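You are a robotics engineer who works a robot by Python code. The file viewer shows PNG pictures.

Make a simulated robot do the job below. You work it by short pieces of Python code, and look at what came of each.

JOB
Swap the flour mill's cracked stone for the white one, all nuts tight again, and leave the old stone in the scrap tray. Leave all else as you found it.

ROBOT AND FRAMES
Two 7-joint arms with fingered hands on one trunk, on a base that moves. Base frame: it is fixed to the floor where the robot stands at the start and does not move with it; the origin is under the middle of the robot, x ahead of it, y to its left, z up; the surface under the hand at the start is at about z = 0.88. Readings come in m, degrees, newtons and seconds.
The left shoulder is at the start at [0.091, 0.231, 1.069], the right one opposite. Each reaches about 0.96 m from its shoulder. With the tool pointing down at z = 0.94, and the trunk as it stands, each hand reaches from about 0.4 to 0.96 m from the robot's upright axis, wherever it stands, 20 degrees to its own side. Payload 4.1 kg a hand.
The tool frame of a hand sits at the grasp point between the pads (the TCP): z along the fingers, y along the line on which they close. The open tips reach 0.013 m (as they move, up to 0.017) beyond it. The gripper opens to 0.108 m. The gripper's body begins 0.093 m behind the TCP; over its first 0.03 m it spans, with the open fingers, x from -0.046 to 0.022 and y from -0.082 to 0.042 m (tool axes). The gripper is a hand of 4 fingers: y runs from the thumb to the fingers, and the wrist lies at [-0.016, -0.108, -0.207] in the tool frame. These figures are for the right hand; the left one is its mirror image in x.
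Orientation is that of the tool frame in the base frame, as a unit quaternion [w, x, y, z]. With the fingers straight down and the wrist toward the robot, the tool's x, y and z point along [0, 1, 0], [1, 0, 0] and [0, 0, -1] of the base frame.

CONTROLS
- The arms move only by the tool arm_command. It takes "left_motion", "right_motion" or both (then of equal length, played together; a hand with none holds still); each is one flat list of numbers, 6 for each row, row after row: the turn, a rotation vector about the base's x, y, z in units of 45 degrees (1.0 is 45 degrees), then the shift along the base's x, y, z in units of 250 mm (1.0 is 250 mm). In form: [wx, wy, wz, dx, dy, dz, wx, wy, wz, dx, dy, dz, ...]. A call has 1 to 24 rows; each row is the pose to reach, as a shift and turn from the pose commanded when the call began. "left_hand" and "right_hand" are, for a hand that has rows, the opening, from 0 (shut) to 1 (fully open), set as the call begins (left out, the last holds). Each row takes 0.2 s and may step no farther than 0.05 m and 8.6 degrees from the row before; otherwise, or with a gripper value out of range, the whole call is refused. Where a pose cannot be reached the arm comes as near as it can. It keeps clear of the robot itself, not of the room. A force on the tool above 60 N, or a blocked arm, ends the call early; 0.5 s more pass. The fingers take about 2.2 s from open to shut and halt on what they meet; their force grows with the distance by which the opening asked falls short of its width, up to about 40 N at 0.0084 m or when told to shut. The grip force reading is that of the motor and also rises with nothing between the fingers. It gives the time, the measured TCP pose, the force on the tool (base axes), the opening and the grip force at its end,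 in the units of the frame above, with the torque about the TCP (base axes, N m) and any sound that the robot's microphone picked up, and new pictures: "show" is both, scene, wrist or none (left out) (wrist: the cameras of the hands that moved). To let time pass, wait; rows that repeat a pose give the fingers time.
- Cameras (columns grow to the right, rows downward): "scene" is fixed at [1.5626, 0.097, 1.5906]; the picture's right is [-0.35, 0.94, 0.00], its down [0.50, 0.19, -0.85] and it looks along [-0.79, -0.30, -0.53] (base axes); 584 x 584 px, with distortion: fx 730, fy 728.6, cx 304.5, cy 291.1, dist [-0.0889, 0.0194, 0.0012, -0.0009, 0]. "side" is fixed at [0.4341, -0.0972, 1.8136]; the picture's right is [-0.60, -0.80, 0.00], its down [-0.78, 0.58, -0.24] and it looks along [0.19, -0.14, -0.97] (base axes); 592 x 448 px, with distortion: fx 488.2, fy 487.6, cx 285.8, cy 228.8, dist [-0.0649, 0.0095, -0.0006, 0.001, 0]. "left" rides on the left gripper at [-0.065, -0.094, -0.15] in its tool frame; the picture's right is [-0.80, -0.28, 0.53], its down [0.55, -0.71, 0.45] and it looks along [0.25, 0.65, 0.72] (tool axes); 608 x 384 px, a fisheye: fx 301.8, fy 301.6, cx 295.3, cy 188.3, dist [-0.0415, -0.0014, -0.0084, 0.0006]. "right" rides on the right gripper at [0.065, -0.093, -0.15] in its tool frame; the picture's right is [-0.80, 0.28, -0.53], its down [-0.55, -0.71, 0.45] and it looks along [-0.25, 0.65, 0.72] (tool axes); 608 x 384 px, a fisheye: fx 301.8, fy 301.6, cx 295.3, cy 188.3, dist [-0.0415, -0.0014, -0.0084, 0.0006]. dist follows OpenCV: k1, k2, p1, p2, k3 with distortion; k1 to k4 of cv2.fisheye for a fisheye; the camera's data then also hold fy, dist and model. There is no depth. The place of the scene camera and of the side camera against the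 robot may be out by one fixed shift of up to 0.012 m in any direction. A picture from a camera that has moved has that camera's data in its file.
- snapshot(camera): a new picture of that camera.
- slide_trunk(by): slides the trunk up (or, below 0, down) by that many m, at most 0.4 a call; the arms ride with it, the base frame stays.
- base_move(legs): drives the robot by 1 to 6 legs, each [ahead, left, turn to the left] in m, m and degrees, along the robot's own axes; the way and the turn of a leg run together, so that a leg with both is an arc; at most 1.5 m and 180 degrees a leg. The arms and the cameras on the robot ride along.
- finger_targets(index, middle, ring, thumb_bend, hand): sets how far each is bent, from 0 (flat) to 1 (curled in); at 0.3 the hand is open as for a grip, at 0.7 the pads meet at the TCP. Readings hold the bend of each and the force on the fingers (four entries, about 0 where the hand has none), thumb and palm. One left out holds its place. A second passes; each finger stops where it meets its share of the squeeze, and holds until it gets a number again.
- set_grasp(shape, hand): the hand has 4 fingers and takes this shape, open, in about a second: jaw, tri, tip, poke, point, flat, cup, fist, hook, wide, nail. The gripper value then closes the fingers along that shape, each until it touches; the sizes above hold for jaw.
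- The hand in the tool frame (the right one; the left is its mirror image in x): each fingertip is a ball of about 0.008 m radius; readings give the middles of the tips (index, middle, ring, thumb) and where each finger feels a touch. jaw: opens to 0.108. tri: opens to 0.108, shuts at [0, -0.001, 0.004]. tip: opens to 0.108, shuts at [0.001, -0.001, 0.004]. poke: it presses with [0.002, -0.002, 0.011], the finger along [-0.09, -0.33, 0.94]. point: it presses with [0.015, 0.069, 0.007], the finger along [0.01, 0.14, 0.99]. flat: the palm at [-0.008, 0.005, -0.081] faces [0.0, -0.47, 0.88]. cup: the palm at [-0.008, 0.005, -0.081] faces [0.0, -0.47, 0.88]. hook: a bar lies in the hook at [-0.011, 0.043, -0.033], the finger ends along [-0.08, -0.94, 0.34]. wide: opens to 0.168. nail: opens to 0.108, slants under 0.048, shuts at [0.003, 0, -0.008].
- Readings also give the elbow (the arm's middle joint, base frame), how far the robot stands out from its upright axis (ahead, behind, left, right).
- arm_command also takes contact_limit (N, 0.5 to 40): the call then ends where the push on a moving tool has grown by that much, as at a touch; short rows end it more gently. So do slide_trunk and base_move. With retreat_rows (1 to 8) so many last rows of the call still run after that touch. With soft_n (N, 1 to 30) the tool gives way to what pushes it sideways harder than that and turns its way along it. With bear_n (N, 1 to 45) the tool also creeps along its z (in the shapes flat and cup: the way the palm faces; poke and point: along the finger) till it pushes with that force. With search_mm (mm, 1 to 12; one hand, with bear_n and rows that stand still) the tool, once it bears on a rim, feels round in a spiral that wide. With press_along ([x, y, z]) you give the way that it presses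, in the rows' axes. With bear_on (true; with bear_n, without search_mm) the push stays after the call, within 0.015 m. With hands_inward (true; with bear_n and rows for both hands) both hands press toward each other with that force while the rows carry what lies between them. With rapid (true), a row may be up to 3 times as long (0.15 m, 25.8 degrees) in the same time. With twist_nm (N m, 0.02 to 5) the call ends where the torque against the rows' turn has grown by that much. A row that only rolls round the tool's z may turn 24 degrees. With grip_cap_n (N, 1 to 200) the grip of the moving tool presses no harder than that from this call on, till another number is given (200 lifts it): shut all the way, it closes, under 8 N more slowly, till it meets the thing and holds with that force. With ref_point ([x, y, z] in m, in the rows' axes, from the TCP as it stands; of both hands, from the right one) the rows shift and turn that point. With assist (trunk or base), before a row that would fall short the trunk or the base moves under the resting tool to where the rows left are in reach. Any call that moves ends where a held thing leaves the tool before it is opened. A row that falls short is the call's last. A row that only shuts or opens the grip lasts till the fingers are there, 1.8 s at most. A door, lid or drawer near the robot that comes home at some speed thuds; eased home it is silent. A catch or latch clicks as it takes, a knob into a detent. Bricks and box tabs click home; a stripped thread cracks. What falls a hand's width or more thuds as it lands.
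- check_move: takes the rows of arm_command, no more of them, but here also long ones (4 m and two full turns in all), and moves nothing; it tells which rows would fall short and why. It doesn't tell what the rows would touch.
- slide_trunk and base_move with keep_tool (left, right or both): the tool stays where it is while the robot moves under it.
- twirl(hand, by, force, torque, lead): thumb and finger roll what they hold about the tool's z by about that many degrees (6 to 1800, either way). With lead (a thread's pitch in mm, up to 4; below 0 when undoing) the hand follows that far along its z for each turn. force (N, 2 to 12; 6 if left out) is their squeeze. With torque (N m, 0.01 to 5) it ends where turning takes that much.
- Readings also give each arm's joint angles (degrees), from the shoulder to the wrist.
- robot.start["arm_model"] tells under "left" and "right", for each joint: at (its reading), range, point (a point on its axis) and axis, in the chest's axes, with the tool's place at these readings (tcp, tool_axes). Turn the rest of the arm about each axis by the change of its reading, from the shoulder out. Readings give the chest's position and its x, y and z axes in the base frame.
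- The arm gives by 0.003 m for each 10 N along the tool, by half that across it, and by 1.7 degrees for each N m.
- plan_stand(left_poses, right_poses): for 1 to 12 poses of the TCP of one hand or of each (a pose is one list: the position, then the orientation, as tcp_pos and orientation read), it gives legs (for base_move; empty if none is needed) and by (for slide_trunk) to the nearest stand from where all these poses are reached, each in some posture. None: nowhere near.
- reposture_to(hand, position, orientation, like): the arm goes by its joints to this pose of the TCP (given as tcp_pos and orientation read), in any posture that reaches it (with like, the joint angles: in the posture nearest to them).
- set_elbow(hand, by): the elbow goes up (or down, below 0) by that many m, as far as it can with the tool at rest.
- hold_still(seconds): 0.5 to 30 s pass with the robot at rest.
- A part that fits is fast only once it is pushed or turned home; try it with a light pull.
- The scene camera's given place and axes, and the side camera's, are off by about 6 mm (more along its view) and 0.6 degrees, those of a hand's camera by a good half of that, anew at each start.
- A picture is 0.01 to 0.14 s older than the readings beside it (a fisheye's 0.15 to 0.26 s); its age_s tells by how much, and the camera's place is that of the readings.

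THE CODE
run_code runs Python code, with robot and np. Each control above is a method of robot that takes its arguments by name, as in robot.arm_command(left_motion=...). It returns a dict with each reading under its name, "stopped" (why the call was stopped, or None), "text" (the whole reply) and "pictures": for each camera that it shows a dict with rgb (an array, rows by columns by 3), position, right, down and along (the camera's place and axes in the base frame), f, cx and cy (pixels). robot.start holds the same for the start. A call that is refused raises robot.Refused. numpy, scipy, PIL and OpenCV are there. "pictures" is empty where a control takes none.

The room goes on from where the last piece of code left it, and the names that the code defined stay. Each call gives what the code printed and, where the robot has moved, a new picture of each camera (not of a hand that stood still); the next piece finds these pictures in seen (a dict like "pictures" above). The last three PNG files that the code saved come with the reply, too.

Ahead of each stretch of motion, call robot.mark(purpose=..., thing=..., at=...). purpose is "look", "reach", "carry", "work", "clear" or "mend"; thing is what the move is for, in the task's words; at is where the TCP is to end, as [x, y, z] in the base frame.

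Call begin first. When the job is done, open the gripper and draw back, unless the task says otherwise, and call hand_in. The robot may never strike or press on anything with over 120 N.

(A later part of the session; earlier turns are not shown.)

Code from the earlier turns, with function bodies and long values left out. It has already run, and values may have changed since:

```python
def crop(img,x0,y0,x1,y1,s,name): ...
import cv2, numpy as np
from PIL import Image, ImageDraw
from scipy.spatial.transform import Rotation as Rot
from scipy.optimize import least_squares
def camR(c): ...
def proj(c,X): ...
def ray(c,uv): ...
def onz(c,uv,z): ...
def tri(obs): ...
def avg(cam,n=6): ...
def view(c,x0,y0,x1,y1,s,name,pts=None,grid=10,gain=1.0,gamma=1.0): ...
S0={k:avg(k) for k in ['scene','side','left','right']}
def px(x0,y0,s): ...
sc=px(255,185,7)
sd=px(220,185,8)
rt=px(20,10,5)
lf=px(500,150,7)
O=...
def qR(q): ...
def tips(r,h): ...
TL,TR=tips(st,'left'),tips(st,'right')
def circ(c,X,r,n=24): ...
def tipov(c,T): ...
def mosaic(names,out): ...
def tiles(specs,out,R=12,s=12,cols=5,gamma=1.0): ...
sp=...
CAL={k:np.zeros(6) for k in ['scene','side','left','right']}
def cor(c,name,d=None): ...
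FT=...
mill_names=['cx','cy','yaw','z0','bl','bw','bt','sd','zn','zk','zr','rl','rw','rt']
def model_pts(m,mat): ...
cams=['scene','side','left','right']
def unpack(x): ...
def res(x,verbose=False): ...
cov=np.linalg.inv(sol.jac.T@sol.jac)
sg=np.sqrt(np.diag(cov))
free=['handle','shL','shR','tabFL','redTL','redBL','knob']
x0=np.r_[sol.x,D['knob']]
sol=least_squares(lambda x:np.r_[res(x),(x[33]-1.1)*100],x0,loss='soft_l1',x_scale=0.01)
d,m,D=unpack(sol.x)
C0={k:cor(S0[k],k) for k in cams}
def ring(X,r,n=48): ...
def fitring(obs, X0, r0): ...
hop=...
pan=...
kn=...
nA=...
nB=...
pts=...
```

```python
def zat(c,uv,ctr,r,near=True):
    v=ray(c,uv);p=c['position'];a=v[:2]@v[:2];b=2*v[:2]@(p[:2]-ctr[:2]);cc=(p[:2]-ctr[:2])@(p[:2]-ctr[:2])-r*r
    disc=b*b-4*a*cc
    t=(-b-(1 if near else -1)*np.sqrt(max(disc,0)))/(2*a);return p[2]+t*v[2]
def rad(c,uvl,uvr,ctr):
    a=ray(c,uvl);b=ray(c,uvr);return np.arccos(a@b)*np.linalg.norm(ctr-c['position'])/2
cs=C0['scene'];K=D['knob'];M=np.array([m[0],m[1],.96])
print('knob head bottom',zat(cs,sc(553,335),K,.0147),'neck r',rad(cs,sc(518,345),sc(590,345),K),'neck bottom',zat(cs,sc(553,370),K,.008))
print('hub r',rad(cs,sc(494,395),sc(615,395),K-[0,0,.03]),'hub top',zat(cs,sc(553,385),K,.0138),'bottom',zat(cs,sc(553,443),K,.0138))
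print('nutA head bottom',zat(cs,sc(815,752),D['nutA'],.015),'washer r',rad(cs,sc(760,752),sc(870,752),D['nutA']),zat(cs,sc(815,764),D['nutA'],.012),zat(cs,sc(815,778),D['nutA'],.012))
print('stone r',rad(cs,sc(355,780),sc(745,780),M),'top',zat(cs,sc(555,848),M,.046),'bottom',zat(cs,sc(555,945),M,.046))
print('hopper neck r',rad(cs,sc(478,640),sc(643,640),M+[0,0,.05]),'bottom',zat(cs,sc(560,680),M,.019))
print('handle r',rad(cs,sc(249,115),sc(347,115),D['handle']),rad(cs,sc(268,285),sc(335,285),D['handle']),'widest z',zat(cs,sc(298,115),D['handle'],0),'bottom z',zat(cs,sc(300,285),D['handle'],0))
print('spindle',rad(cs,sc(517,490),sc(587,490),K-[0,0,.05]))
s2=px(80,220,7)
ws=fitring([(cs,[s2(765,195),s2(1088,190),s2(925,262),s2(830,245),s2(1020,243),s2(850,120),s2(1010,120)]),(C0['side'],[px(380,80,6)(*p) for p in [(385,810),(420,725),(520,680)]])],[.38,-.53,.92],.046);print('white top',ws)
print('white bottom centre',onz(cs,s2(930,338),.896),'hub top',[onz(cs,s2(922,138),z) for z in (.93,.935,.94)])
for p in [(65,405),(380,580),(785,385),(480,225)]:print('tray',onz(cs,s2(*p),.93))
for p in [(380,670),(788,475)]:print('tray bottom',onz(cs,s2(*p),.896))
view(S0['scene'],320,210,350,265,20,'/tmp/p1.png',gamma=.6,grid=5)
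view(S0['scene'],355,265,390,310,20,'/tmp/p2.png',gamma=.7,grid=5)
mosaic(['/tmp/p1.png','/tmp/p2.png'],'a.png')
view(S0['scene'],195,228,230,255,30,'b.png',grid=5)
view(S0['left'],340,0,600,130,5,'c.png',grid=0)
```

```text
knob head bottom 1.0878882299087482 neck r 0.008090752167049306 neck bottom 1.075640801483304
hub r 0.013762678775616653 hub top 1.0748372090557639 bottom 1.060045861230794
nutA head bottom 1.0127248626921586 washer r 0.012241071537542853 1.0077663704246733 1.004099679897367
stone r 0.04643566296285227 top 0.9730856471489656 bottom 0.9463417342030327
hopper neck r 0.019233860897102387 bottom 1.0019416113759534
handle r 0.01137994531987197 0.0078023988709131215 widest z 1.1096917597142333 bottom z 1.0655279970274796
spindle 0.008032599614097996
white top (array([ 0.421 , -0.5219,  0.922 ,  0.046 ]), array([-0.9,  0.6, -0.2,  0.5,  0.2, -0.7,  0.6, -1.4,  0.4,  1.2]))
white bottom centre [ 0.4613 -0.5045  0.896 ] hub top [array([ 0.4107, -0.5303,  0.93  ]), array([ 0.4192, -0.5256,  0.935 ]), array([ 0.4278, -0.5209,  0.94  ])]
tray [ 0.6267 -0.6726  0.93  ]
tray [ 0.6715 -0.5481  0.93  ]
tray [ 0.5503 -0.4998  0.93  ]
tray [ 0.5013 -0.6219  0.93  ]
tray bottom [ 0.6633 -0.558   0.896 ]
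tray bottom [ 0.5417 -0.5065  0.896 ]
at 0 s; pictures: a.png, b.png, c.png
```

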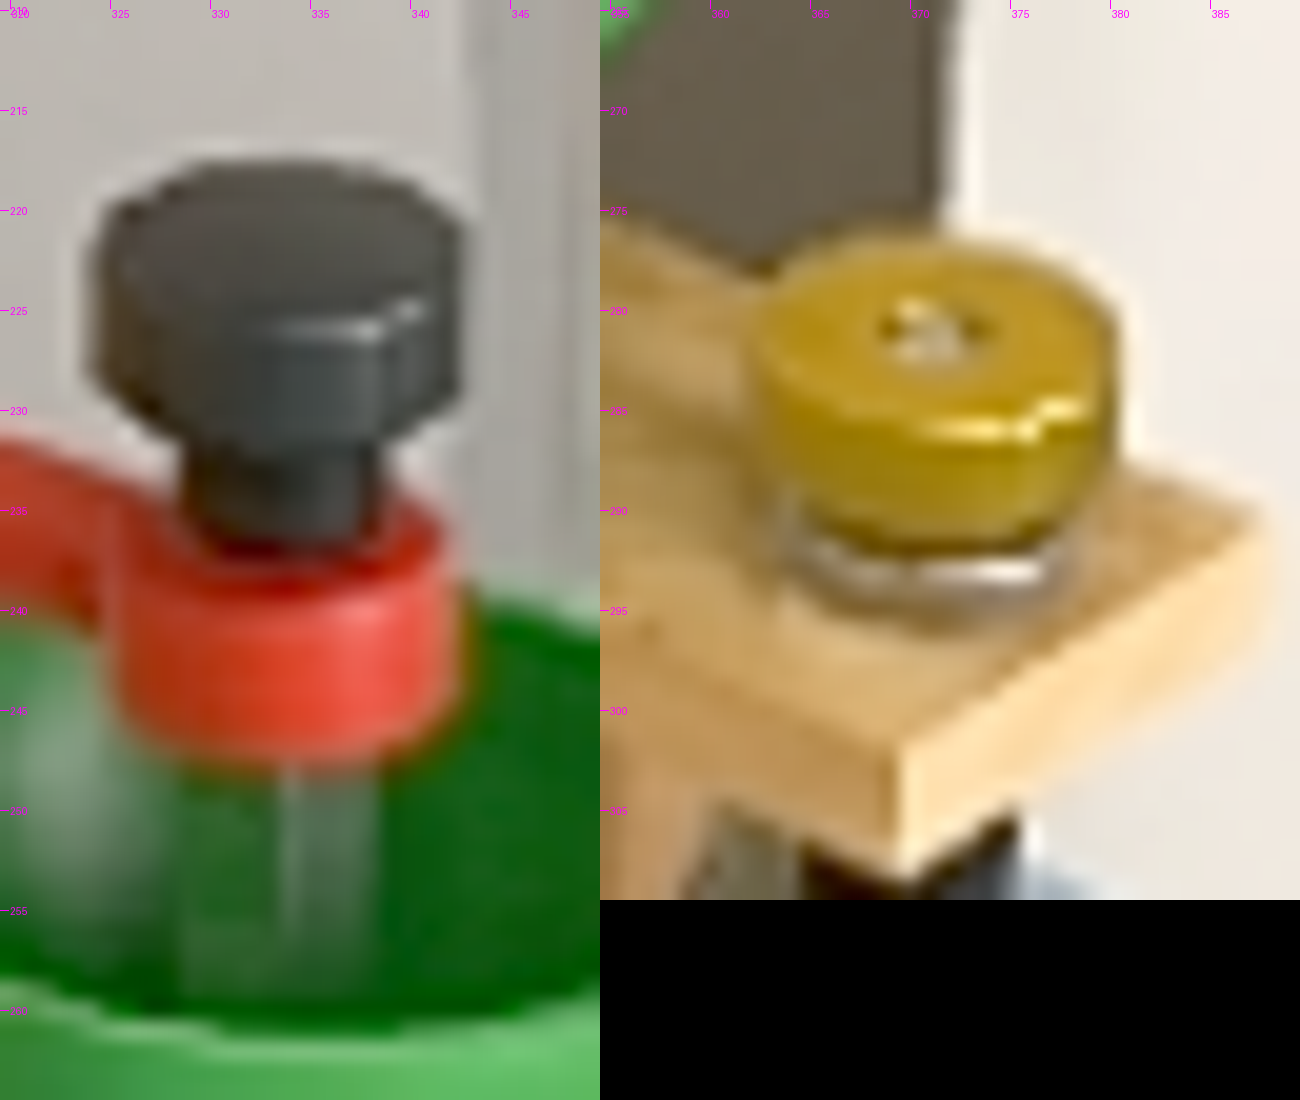

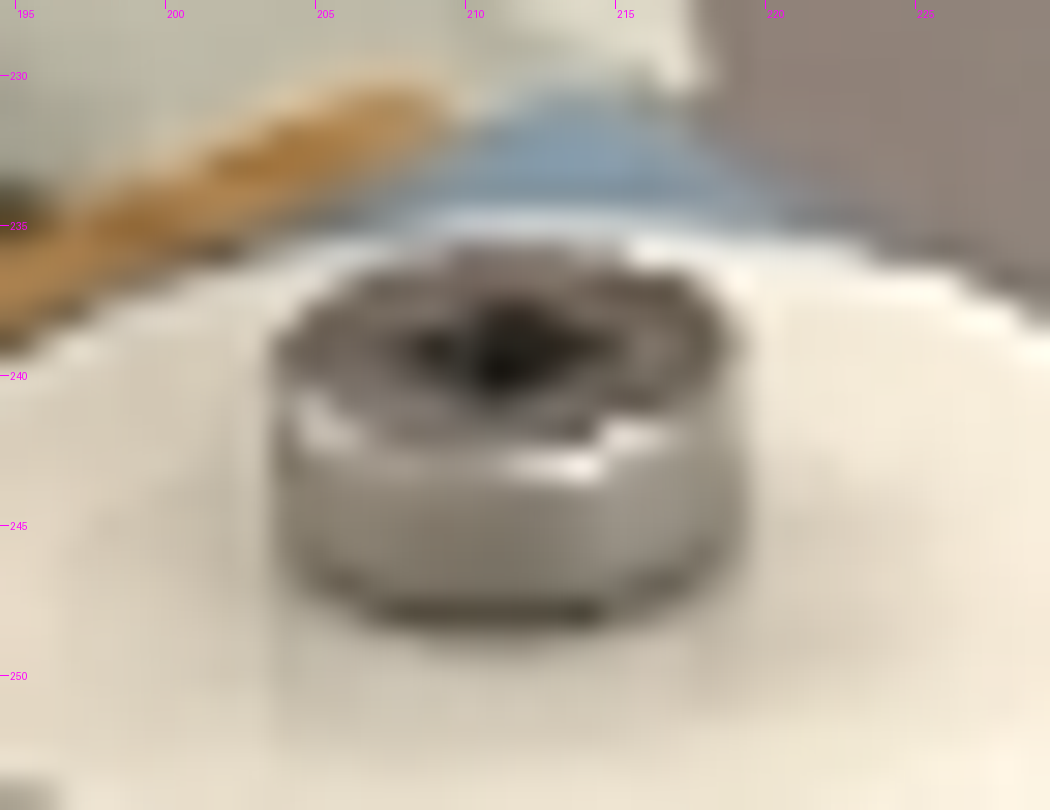

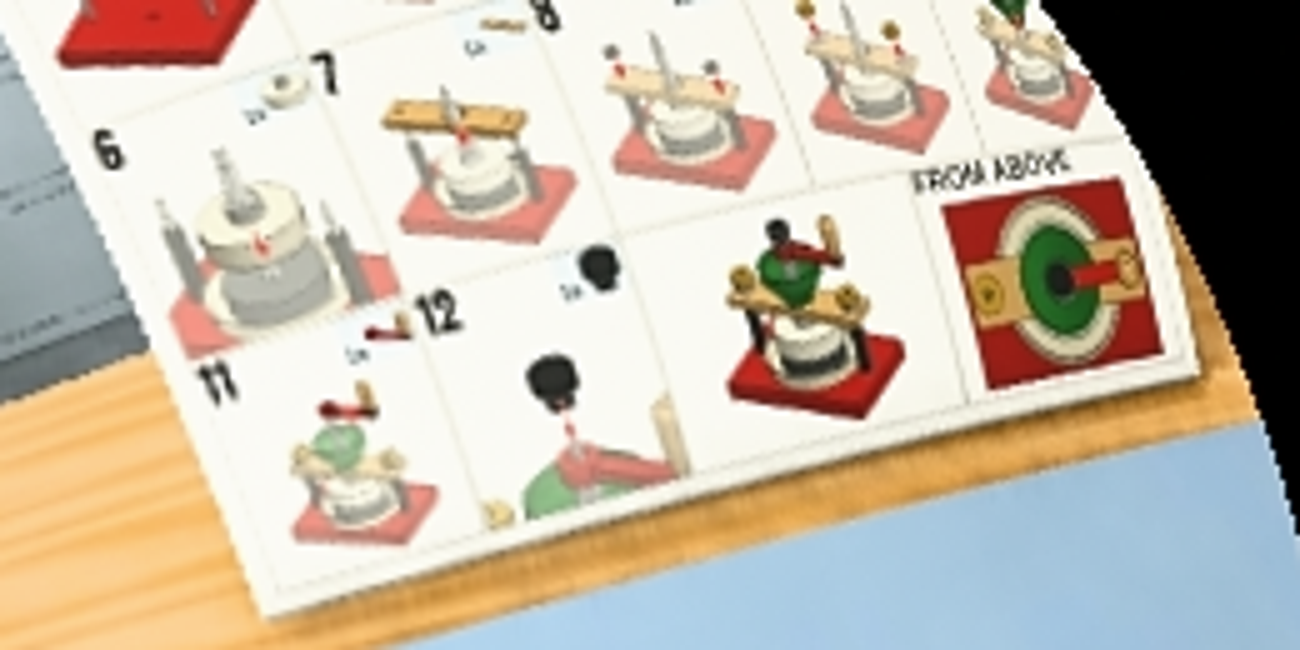

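```python
from scipy.spatial.transform import Slerp
def ori(yaw,ty=0,tx=0):
    p=np.radians(yaw);R0=Rot.from_matrix(np.array([[-np.sin(p),np.cos(p),0],[np.cos(p),np.sin(p),0],[0,0,-1]]).T)
    return R0*Rot.from_euler('y',ty,degrees=True)*Rot.from_euler('x',tx,degrees=True)
def quat(R): q=R.as_quat();return [q[3],q[0],q[1],q[2]]
LAST=dict(robot.start)
def upd(r):
    global LAST
    LAST={**LAST,**{k:v for k,v in r.items()}};return r
def meas(h): return np.array(LAST[h+'_tcp_pos'],float),qR(LAST[h+'_orientation'])
CMD={h:meas(h) for h in('left','right')}
def row(p0,R0,p,R): return list(np.degrees((R*R0.inv()).as_rotvec())/45)+list((np.array(p)-p0)/.25)
def path(h,wps,n=None,vmax=.042,wmax=7.5,blend=.03,slow_end=True):
    """poses for rows through the waypoints, corners rounded, eased at both ends"""
    p0,R0=CMD[h];Ps=[p0];Rs=[R0]
    for w in wps:
        Ps.append(np.array(w[0],float));Rs.append(w[1] if w[1] is not None else Rs[-1])
    seg=[max(np.linalg.norm(Ps[i+1]-Ps[i])/vmax,np.degrees((Rs[i+1]*Rs[i].inv()).magnitude())/wmax,1e-3) for i in range(len(Ps)-1)]
    if any(len(w)>2 for w in wps): seg=[max(s,np.linalg.norm(Ps[i+1]-Ps[i])/wps[i][2]) if len(wps[i])>2 else s for i,s in enumerate(seg)]
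    T=np.r_[0,np.cumsum(seg)];sl=Slerp(T,Rot.concatenate(Rs));Ps=np.array(Ps)
    w=0.6
    N=int(np.ceil(T[-1]+2*w-.2)) if n is None else n
    N=max(N,1);out=[]
    for k in range(1,N+1):
        t=-w+(T[-1]+2*w)*k/N
        ts=np.clip(t+np.linspace(-w,w,13),0,T[-1])
        p=np.array([np.interp(ts,T,Ps[:,j]).mean() for j in range(3)]);R=sl(ts).mean()
        out.append((p,R))
    out[-1]=(Ps[-1],Rs[-1]);return out
def flat(h,poses): return [float(x) for p,R in poses for x in row(*CMD[h],p,R)]
def brief(r,hs=('left','right')):
    s=f"t={r.get('clock')} stopped={r.get('stopped')}"
    for h in hs:
        if h+'_tcp_pos' in r:
            R=qR(r[h+'_orientation']);y=R.apply([0,1,0]);z=R.apply([0,0,1])
            s+=f"\n {h}: p={r[h+'_tcp_pos']} yaw={np.degrees(np.arctan2(y[1],y[0])):.1f} z={np.round(z,3)} F={r.get(h+'_contact_force')} T={r.get(h+'_torque')} gap={r.get(h+'_finger_gap')} gf={r.get(h+'_gripper_force')} ff={r.get(h+'_finger forces')}"
    for k in r:
        if 'sound' in k or 'heard' in k: s+=f"\n {k}: {r[k]}"
    print(s)
def go(left=None,right=None,lh=None,rh=None,quiet=False,**kw):
    W={h:w for h,w in(('left',left),('right',right)) if w is not None}
    opt={k:kw.pop(k) for k in('vmax','wmax') if k in kw};nmin=kw.pop('n',1)
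    N=max(nmin,max(len(path(h,w,**opt)) for h,w in W.items()))
    PS={h:path(h,w,n=N,**opt) for h,w in W.items()}
    for i in range(0,N,24):
        a={h+'_motion':flat(h,PS[h][i:i+24]) for h in W}
        if lh is not None and i==0:a['left_hand']=lh
        if rh is not None and i==0:a['right_hand']=rh
        r=upd(robot.arm_command(**a,**kw))
        for h in W:
            tgt=PS[h][i:i+24][-1]
            CMD[h]=meas(h) if (r['stopped'] or 'bear_n' in kw or 'soft_n' in kw) else tgt
        if r['stopped']:break
    if not quiet:brief(r,list(W))
    return r
def chk(left=None,right=None):
    a={}
    for h,w in(('left',left),('right',right)):
        if w is not None:a[h+'_motion']=flat(h,[(x[0],x[1]) for x in w])
    r=robot.check_move(**a);print(r['text']);return r
YAW=-22.8
U=np.array([-np.sin(np.radians(YAW)),np.cos(np.radians(YAW)),0]);V=np.array([np.cos(np.radians(YAW)),np.sin(np.radians(YAW)),0]);Z=np.array([0,0,1.])
KN=np.array([.5784,-.2191,1.1005]);HD=np.array([.5473,-.2932,1.098])
RH=ori(YAW,35);RK=ori(-50)
hp=HD-RH.apply([0,0,.004])
chk(left=[(KN+[0,0,.06],RK),(KN+[0,0,-.002],RK)],right=[(hp-RH.apply([0,0,.06]),RH),(hp,RH)])
def pose(p,R): return [float(x) for x in list(p)+quat(R)]
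NA=np.array([.6097,-.1445,1.0237]);NB=np.array([.5495,-.2873,1.0237]);MC=np.array([.5795,-.2158,0])
print(robot.plan_stand(left_poses=[pose(KN,RK),pose(KN+[0,0,.06],RK),pose(NA,ori(-30)),pose([.7,-.0,.91],ori(-30)),pose([.6,.0,.91],ori(-30))],right_poses=[pose(hp,RH),pose(NB,ori(YAW)),pose([.421,-.522,.93],ori(YAW,30)),pose([.585,-.585,.94],ori(YAW,30)),pose(MC+[0,0,.98],ori(YAW,30)),pose(MC+[0,0,1.14],ori(YAW,30))])['text'])
```

```text
every row is in reach
left fingertips at the last pose, as now bent (base frame): [[0.609, -0.27, 1.097], [0.624, -0.258, 1.097], [0.638, -0.247, 1.101], [0.543, -0.166, 1.098]]
right fingertips at the last pose, as now bent (base frame): [[0.605, -0.31, 1.104], [0.6, -0.324, 1.093], [0.593, -0.34, 1.086], [0.487, -0.275, 1.096]]
legs: [[0.075, 0.0, 0.0]]
by: 0.0
at 0 s; pictures: scene, side
```

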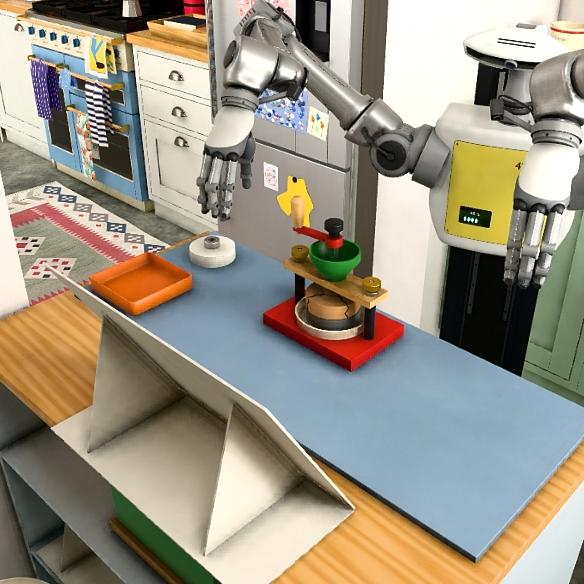

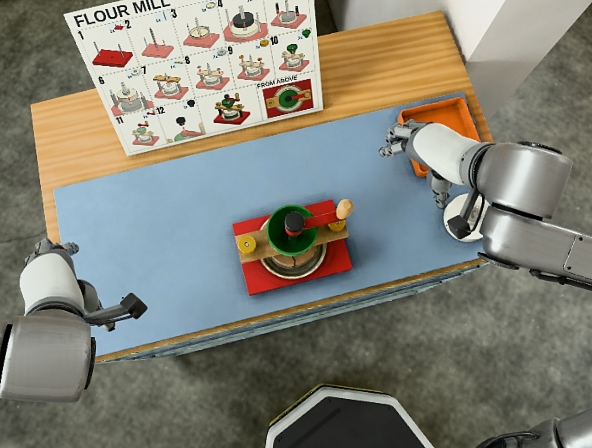

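```python
def ps(h,p,R):
    r=robot.plan_stand(**{h+'_poses':[pose(p,R)]});return r['text'].replace('\n',' ')
def ck(h,*w):
    r=robot.check_move(**{h+'_motion':flat(h,w)});return r['text'].split('\n')[0][:330]
for n,p,R in [('knob',KN,RK),('knob+',KN+[0,0,.06],RK),('nutA',NA,ori(-30)),('p1',[.7,0,.91],ori(-30)),('p2',[.6,0,.91],ori(-30)),('bridge',MC+[0,0,1.0]+.04*U,ori(YAW,-20)),('bridge up',MC+[0,0,1.11]+.04*U,ori(YAW,-20)),('hopper up',MC+[0,0,1.15],ori(-40))]:
    print('L',n,ps('left',p,R),'|',ck('left',(p,R)))
for n,p,R in [('handle',hp,RH),('nutB',NB,ori(YAW)),('white',[.421,-.522,.93],ori(YAW,30)),('tray',[.585,-.585,.94],ori(YAW,30)),('stone',MC+[0,0,.98],ori(YAW,30)),('stone up',MC+[0,0,1.14],ori(YAW,30)),('stone20',MC+[0,0,.98],ori(20,30)),('stone up20',MC+[0,0,1.14],ori(20,30)),('white20',[.421,-.522,.93],ori(20,30))]:
    print('R',n,ps('right',p,R),'|',ck('right',(p,R)))
```

```text
L knob legs: [] by: 0.1 | every row is in reach
L knob+ legs: [[0.075, 0.0, 0.0]] by: 0.0 | every row is in reach
L nutA legs: [] by: 0.0 | every row is in reach
L p1 legs: [] by: 0.0 | every row is in reach
L p2 legs: [] by: 0.0 | every row is in reach
L bridge legs: [] by: 0.0 | every row is in reach
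L bridge up legs: [] by: 0.0 | every row is in reach
L hopper up legs: [] by: 0.1 | every row is in reach
R handle legs: [] by: 0.0 | every row is in reach
R nutB legs: [] by: 0.0 | every row is in reach
R white legs: [] by: 0.0 | every row is in reach
R tray legs: [] by: 0.0 | every row is in reach
R stone legs: [] by: 0.0 | every row is in reach
R stone up legs: [] by: 0.0 | every row is in reach
R stone20 legs: [] by: 0.0 | every row is in reach
R stone up20 legs: [] by: 0.0 | every row is in reach
R white20 legs: [] by: 0.0 | every row is in reach
at 0 s; pictures: scene, side
```

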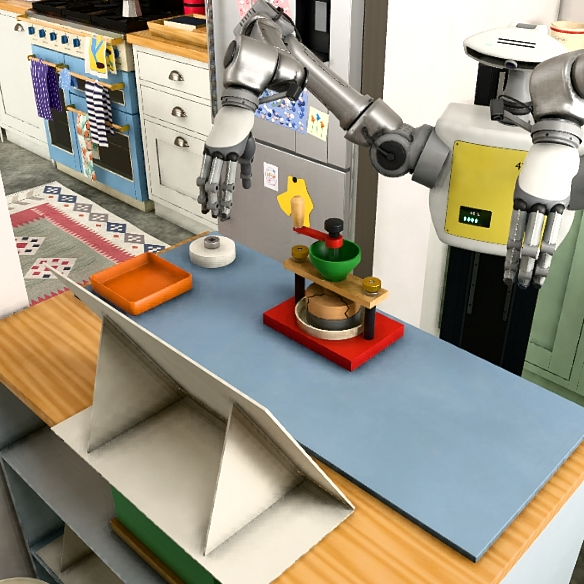

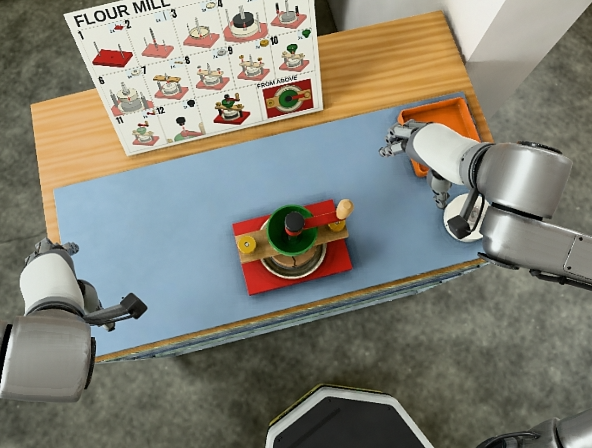

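```python
robot.mark(purpose='reach',thing='crank handle and top knob nut',at=list(map(float,KN+[0,0,.04])))
r=upd(robot.slide_trunk(by=0.1));brief(r)
r=upd(robot.set_grasp(shape='tip',hand='left'))
r=upd(robot.set_grasp(shape='tri',hand='right'))
print(r['text'])
for h in('left','right'):CMD[h]=meas(h)
L1=[(KN+[0,0.04,.085],RK),(KN+[0,0,.04],RK)];R1=[(hp-RH.apply([0,0,.045]),RH)]
chk(left=L1,right=[R1[0],R1[0]])
```

```text
t=1.8 stopped=None
 left: p=[0.6701, 0.0759, 1.2423] yaw=0.0 z=[-0.004  0.001 -1.   ] F=[-0.6, 0.3, 0.0] T=[0.0, -0.02, -0.02] gap=0.1078 gf=0.0 ff=[0.0, 0.1, 0.1, 0.0, 0.0, 0.0]
 right: p=[0.525, -0.4141, 1.186] yaw=0.2 z=[-0.003  0.003 -1.   ] F=[-0.9, 0.1, 0.1] T=[0.01, 0.01, 0.0] gap=0.1079 gf=0.1 ff=[0.0, 0.0, 0.0, 0.1, 0.1, 0.0]
clock: 3.6
left_tcp_pos: [0.6692, 0.0752, 1.2427]
left_orientation: [-0.002, 0.707, 0.707, -0.001]
left_contact_force: [-0.9, 0.4, 0.0]
left_torque: [-0.02, 0.0, 0.0]
left_finger_gap: 0.1039
left_gripper_force: 0.0
left_shape: tip
left_bend: [0.31, 0.93, 0.95, 0.31]
left_finger forces: [0.0, 0.1, 0.0, 0.0, 0.0, 0.1]
left_fingertips: [[-0.0002, 0.0606, 0.0036], [0.01, -0.0038, -0.0511], [0.0266, -0.0071, -0.0603], [0.0066, -0.0616, 0.0024]]
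left_joint angles: [104.7, 47.7, -56.9, 76.0, -104.4, 95.4, -131.1]
left_elbow: [0.4179, 0.3616, 1.3185]
right_tcp_pos: [0.5241, -0.4146, 1.1874]
right_orientation: [-0.002, 0.706, 0.708, -0.001]
right_contact_force: [0.6, -0.1, -0.9]
right_torque: [0.01, -0.01, 0.01]
right_finger_gap: 0.1052
right_gripper_force: 0.0
right_shape: tri
right_bend: [0.3, 0.3, 0.92, 0.31]
right_finger forces: [0.1, 0.0, 0.0, 0.0, 0.0, 0.0]
right_fingertips: [[0.0103, 0.0615, 0.0038], [-0.0098, 0.0625, 0.0038], [-0.0276, -0.0086, -0.0539], [-0.0071, -0.0611, 0.0023]]
right_joint angles: [6.7, 126.8, 11.1, 121.2, 107.0, -55.1, 41.3]
right_elbow: [0.0873, -0.5411, 1.3769]
trunk travel left (down, up): [-0.65, 0.29]
robot x, y, heading: [0.0025, 0.0007, -0.1]
stands out: [0.74, 0.289, 0.443, 0.629]
chest position: [0.0039, -0.0011, 1.1422]
chest axes: [[1.0, 0.0, -0.0035], [0.0, 1.0, 0.0012], [0.0035, -0.0012, 1.0]]
every row is in reach
left fingertips at the last pose, as now bent (base frame): [[0.616, -0.264, 1.138], [0.583, -0.208, 1.192], [0.593, -0.194, 1.201], [0.544, -0.166, 1.139]]
right fingertips at the last pose, as now bent (base frame): [[0.596, -0.332, 1.143], [0.59, -0.348, 1.131], [0.507, -0.364, 1.169], [0.477, -0.299, 1.134]]
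at 4 s; pictures: scene, right, left, side
```

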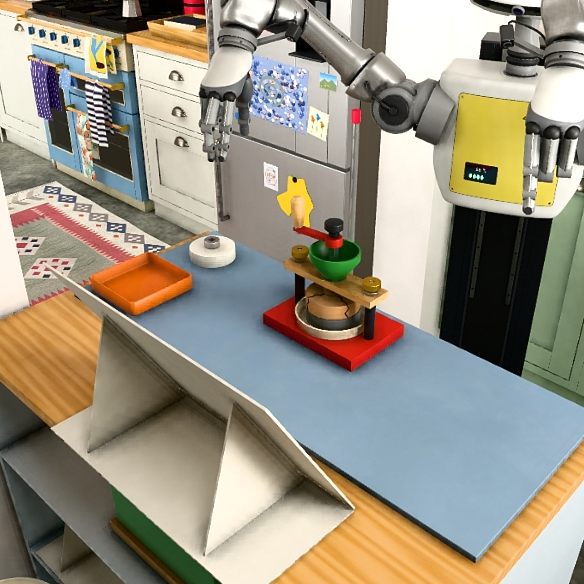

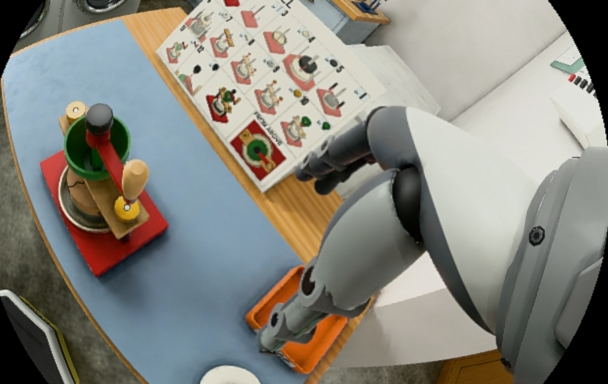

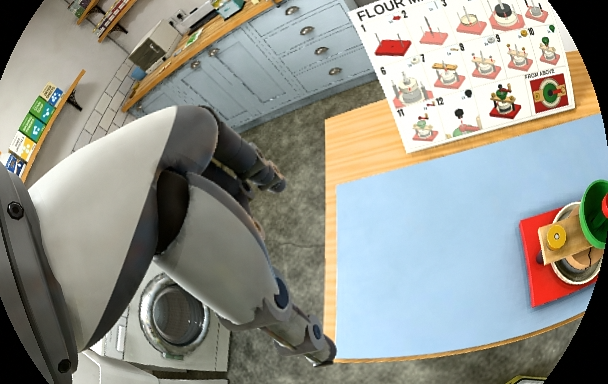

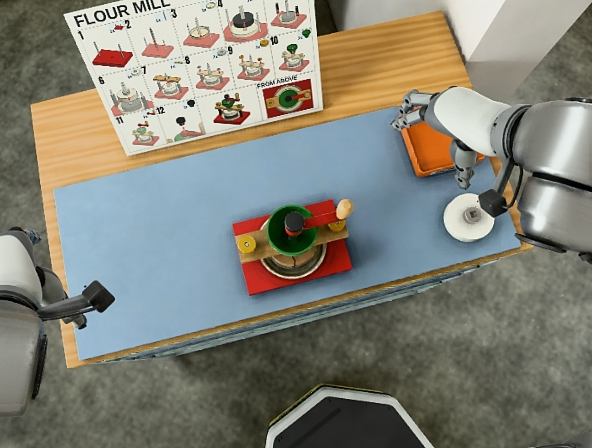

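```python
S1={k:avg(k,4) for k in cams};ST1=dict(LAST)
r=go(left=L1,right=R1,lh=0.46,rh=0.46)
print(r['text'])
S2={k:avg(k,4) for k in cams};ST2=dict(LAST)
```

```text
t=7.1 stopped=None
 left: p=[0.58, -0.2172, 1.1417] yaw=-50.1 z=[-0.002 -0.001 -1.   ] F=[-0.1, 0.1, -0.7] T=[0.0, -0.01, 0.01] gap=0.047 gf=0.1 ff=[0.0, 0.0, 0.1, 0.0, 0.0, 0.0]
 right: p=[0.5358, -0.3176, 1.1394] yaw=-22.8 z=[ 0.223  0.529 -0.819] F=[-0.7, 0.1, 0.7] T=[0.01, -0.03, 0.03] gap=0.049 gf=0.0 ff=[0.0, 0.1, 0.1, 0.1, 0.0, 0.1]
clock: 7.1
left_tcp_pos: [0.58, -0.2172, 1.1417]
left_orientation: [0.0, 0.94, 0.341, -0.001]
left_contact_force: [-0.1, 0.1, -0.7]
left_torque: [0.0, -0.01, 0.01]
left_finger_gap: 0.047
left_gripper_force: 0.1
left_shape: tip
left_bend: [0.51, 0.93, 0.95, 0.53]
left_finger forces: [0.0, 0.0, 0.1, 0.0, 0.0, 0.0]
left_fingertips: [[0.0001, 0.0317, 0.006], [0.01, -0.0038, -0.0511], [0.0266, -0.0071, -0.0603], [0.0039, -0.0321, 0.0027]]
left_joint angles: [100.9, 19.0, -55.2, 70.4, -100.0, 75.8, -156.5]
left_elbow: [0.4663, 0.19, 1.2497]
right_tcp_pos: [0.5358, -0.3176, 1.1394]
right_orientation: [-0.166, 0.794, 0.528, 0.251]
right_contact_force: [-0.7, 0.1, 0.7]
right_torque: [0.01, -0.03, 0.03]
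right_finger_gap: 0.049
right_gripper_force: 0.0
right_shape: tri
right_bend: [0.51, 0.52, 0.95, 0.52]
right_finger forces: [0.0, 0.1, 0.1, 0.1, 0.0, 0.1]
right_fingertips: [[0.0088, 0.0329, 0.0042], [-0.0099, 0.0321, 0.0044], [-0.0266, -0.0068, -0.0599], [-0.0027, -0.0329, 0.0038]]
right_joint angles: [13.5, 115.6, -2.1, 138.8, 77.2, -40.9, 102.6]
right_elbow: [0.0937, -0.586, 1.3142]
left joints allow a turn about the tool's z of: [10.0, -100.0]
right joints allow a turn about the tool's z of: [130.0, -30.0]
trunk travel left (down, up): [-0.65, 0.29]
robot x, y, heading: [0.0025, 0.0007, -0.1]
stands out: [0.641, 0.289, 0.303, 0.67]
chest position: [0.0043, -0.0021, 1.143]
chest axes: [[1.0, 0.0, -0.0035], [0.0, 1.0, 0.0022], [0.0035, -0.0022, 1.0]]
at 7 s; pictures: scene, right, left, side
```

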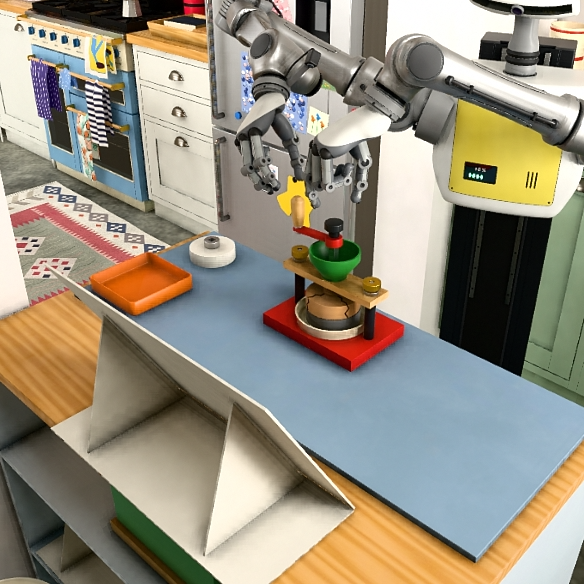

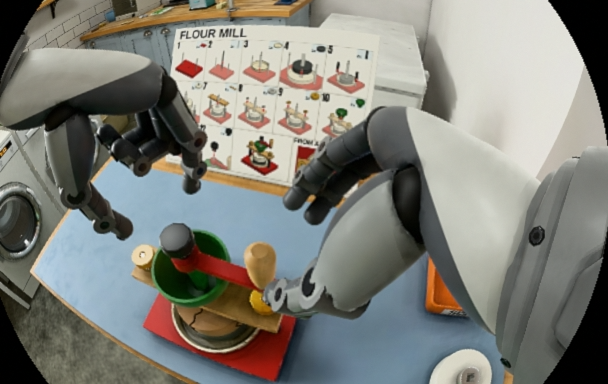

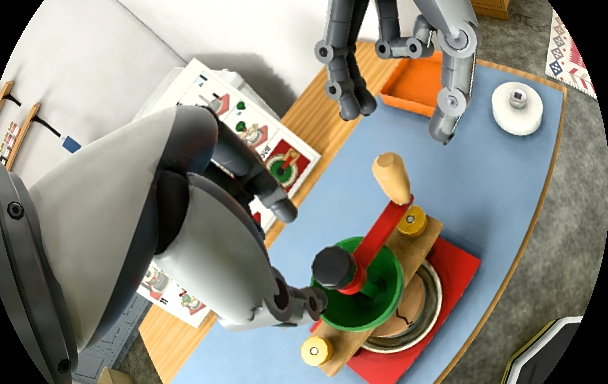

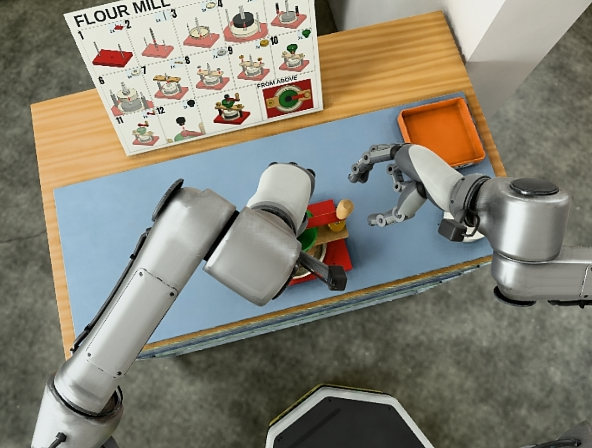

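```python
def modelpts(): return np.vstack([ring(hop[0][:3],hop[0][3]),ring(KN,.0147,24),[KN,NA,NB,D['handle']],ring(NA,.015,24),ring(NB,.015,24)]+[D[k][None] for k in D if k[0] in 'br' and k[-1]!='b'])
c=cor(S2['left'],'left');view(c,290,140,490,384,5,'a.png',np.vstack([proj(c,modelpts()),tipov(c,tips(ST2,'left')[[0,3]])]),gamma=.8)
c=cor(S2['right'],'right');view(c,80,160,330,384,5,'b.png',np.vstack([proj(c,modelpts()),tipov(c,tips(ST2,'left')[[0,3]]),tipov(c,tips(ST2,'right')[[0,1,3]])]),gamma=.8)
c=cor(S2['scene'],'scene');view(c,235,130,385,250,8,'c.png',np.vstack([tipov(c,tips(ST2,'left')[[0,3]]),tipov(c,tips(ST2,'right')[[0,1,3]])]),gamma=.8)
```

```text
at 7 s; pictures: a.png, b.png, c.png
```

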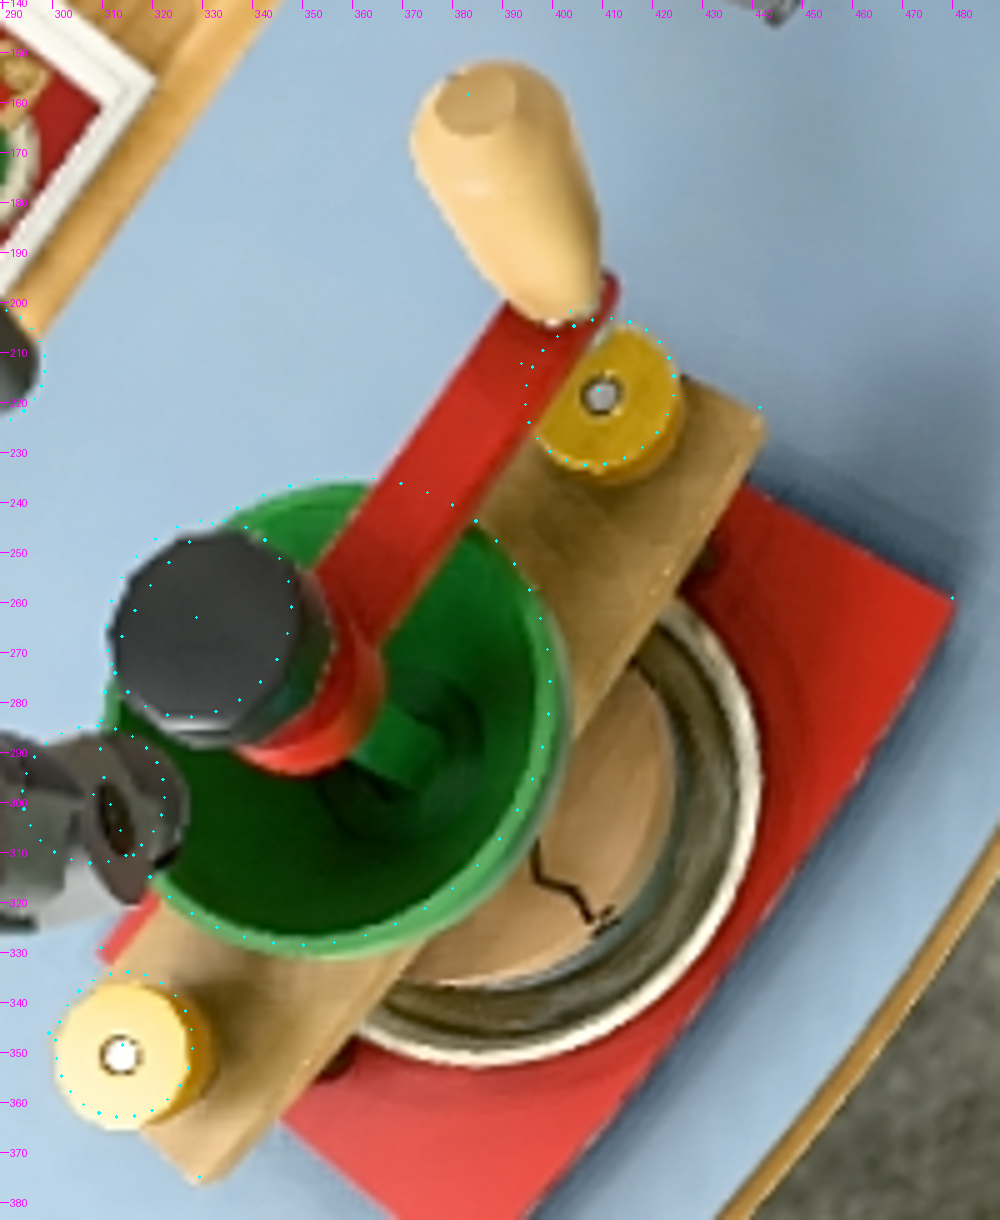

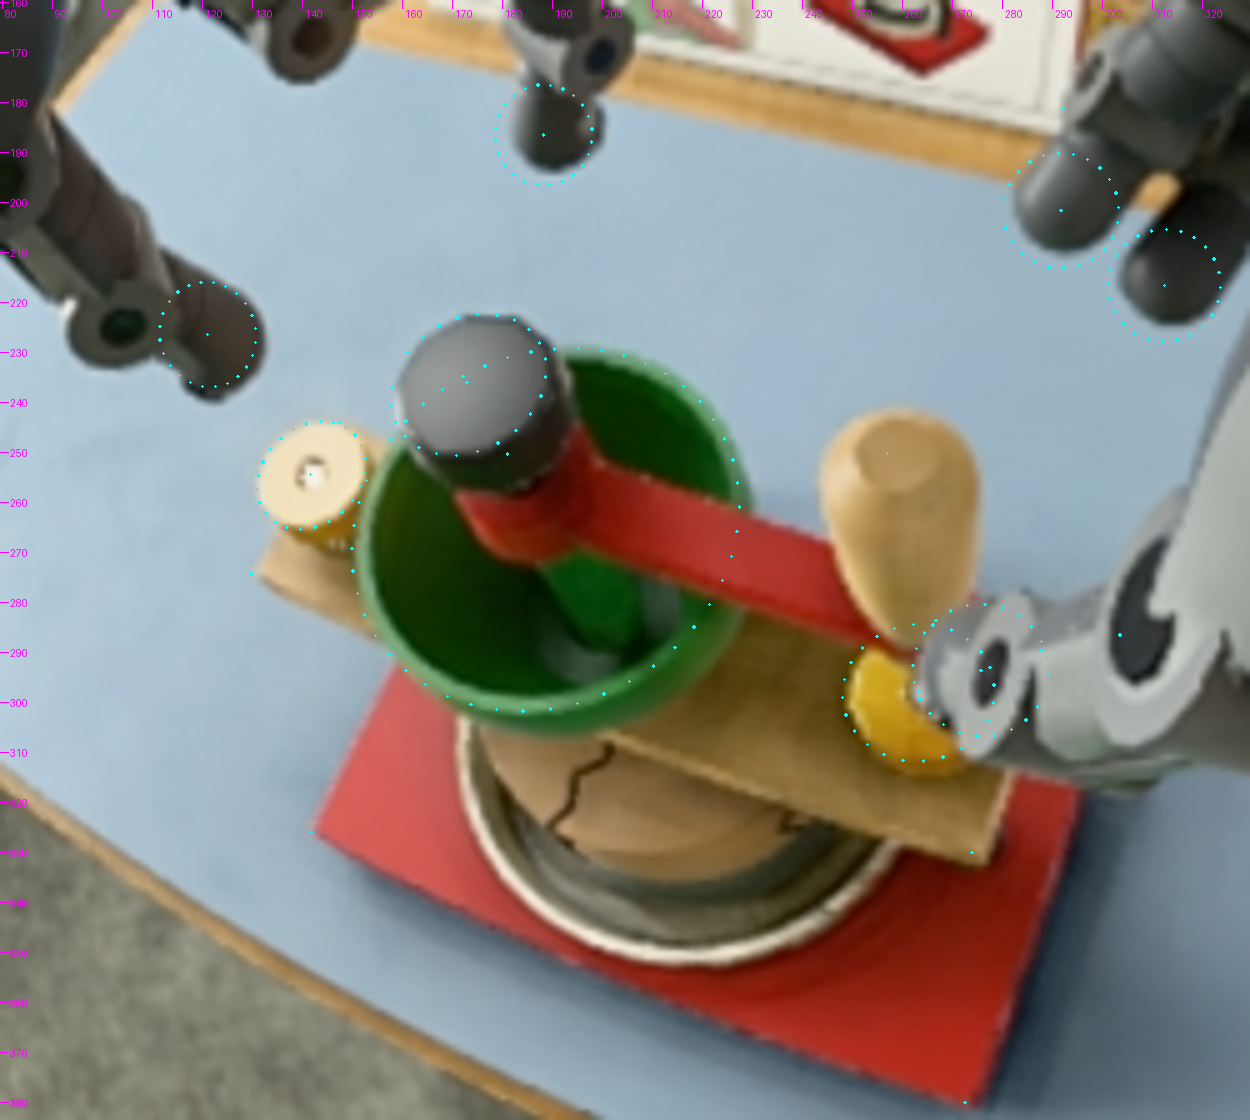

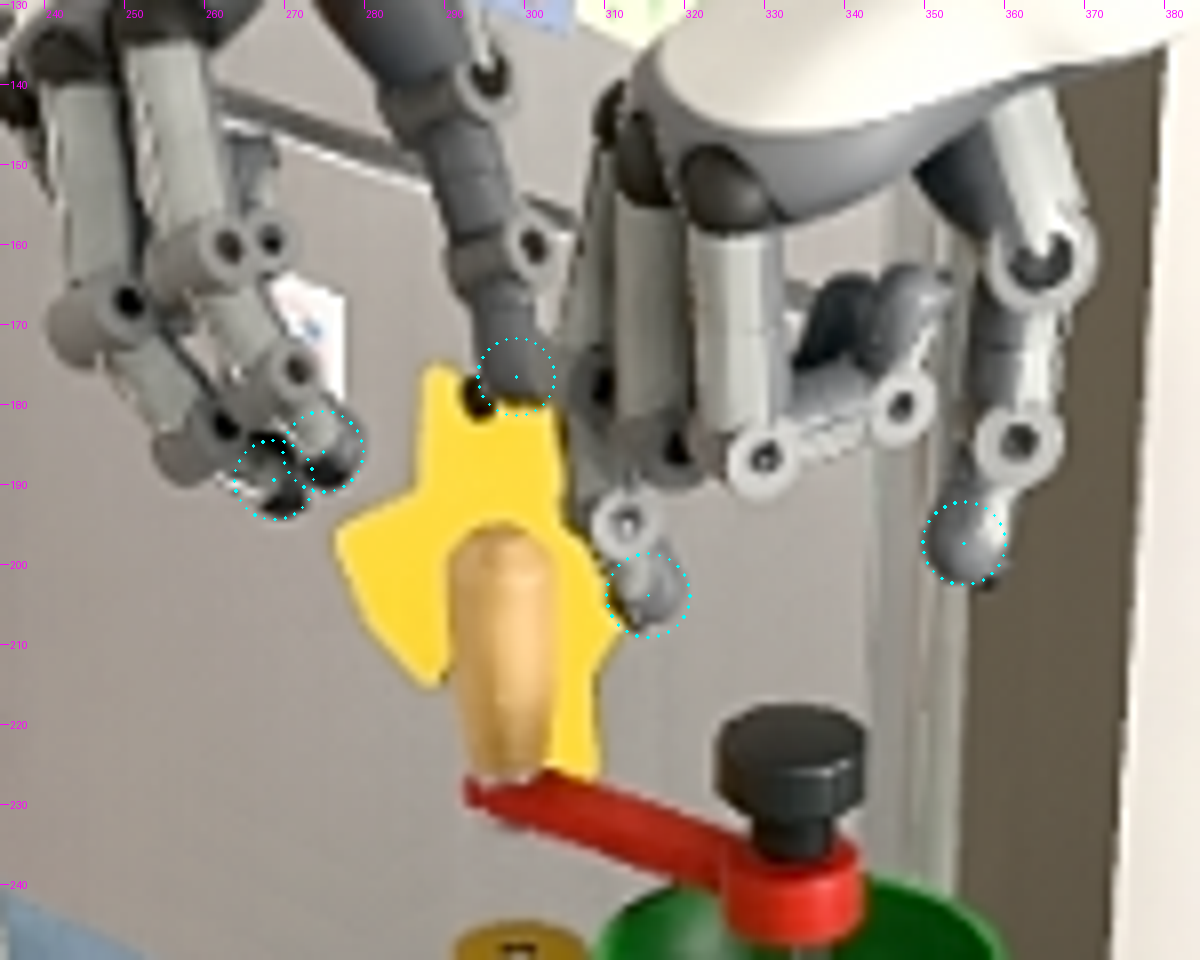

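```python
l2=px(290,140,5);r2=px(80,160,5)
FR={'scene':('scene',S0['scene']),'side':('side',S0['side']),'left':('left',S0['left']),'right':('right',S0['right']),'left1':('left',S1['left']),'right1':('right',S1['right']),'left2':('left',S2['left']),'right2':('right',S2['right'])}
O['rNB']['right']=rt(497,957)
for k,uv in dict(nutA=l2(121,1056),nutB=l2(602,396),handle=l2(474,101),knob=l2(206,626),bNB=l2(955,603),shR=l2(157,78)).items():O[k]['left2']=uv
for k,uv in dict(nutA=r2(314,474),knob=r2(474,387),handle=r2(899,453),bNA=r2(313,833)).items():O[k]['right2']=uv
sp=[]
for f,ks in [('left1',['nutA','bNA','bFA','matFL','shL','shR','redTL']),('right1',['nutA','nutB','handle','knob','bNA','bFB','shL','shR','redTL']),('right2',['matFL','shL']),('left2',['matNR','redBL'])]:
    for k in ks:
        u=proj(cor(FR[f][1],FR[f][0]),D[k])[0];sp.append((FR[f][1],u[0],u[1],f+' '+k))
tiles(sp,'a.png',R=10,s=14)
```

```text
at 7 s; pictures: a.png
```

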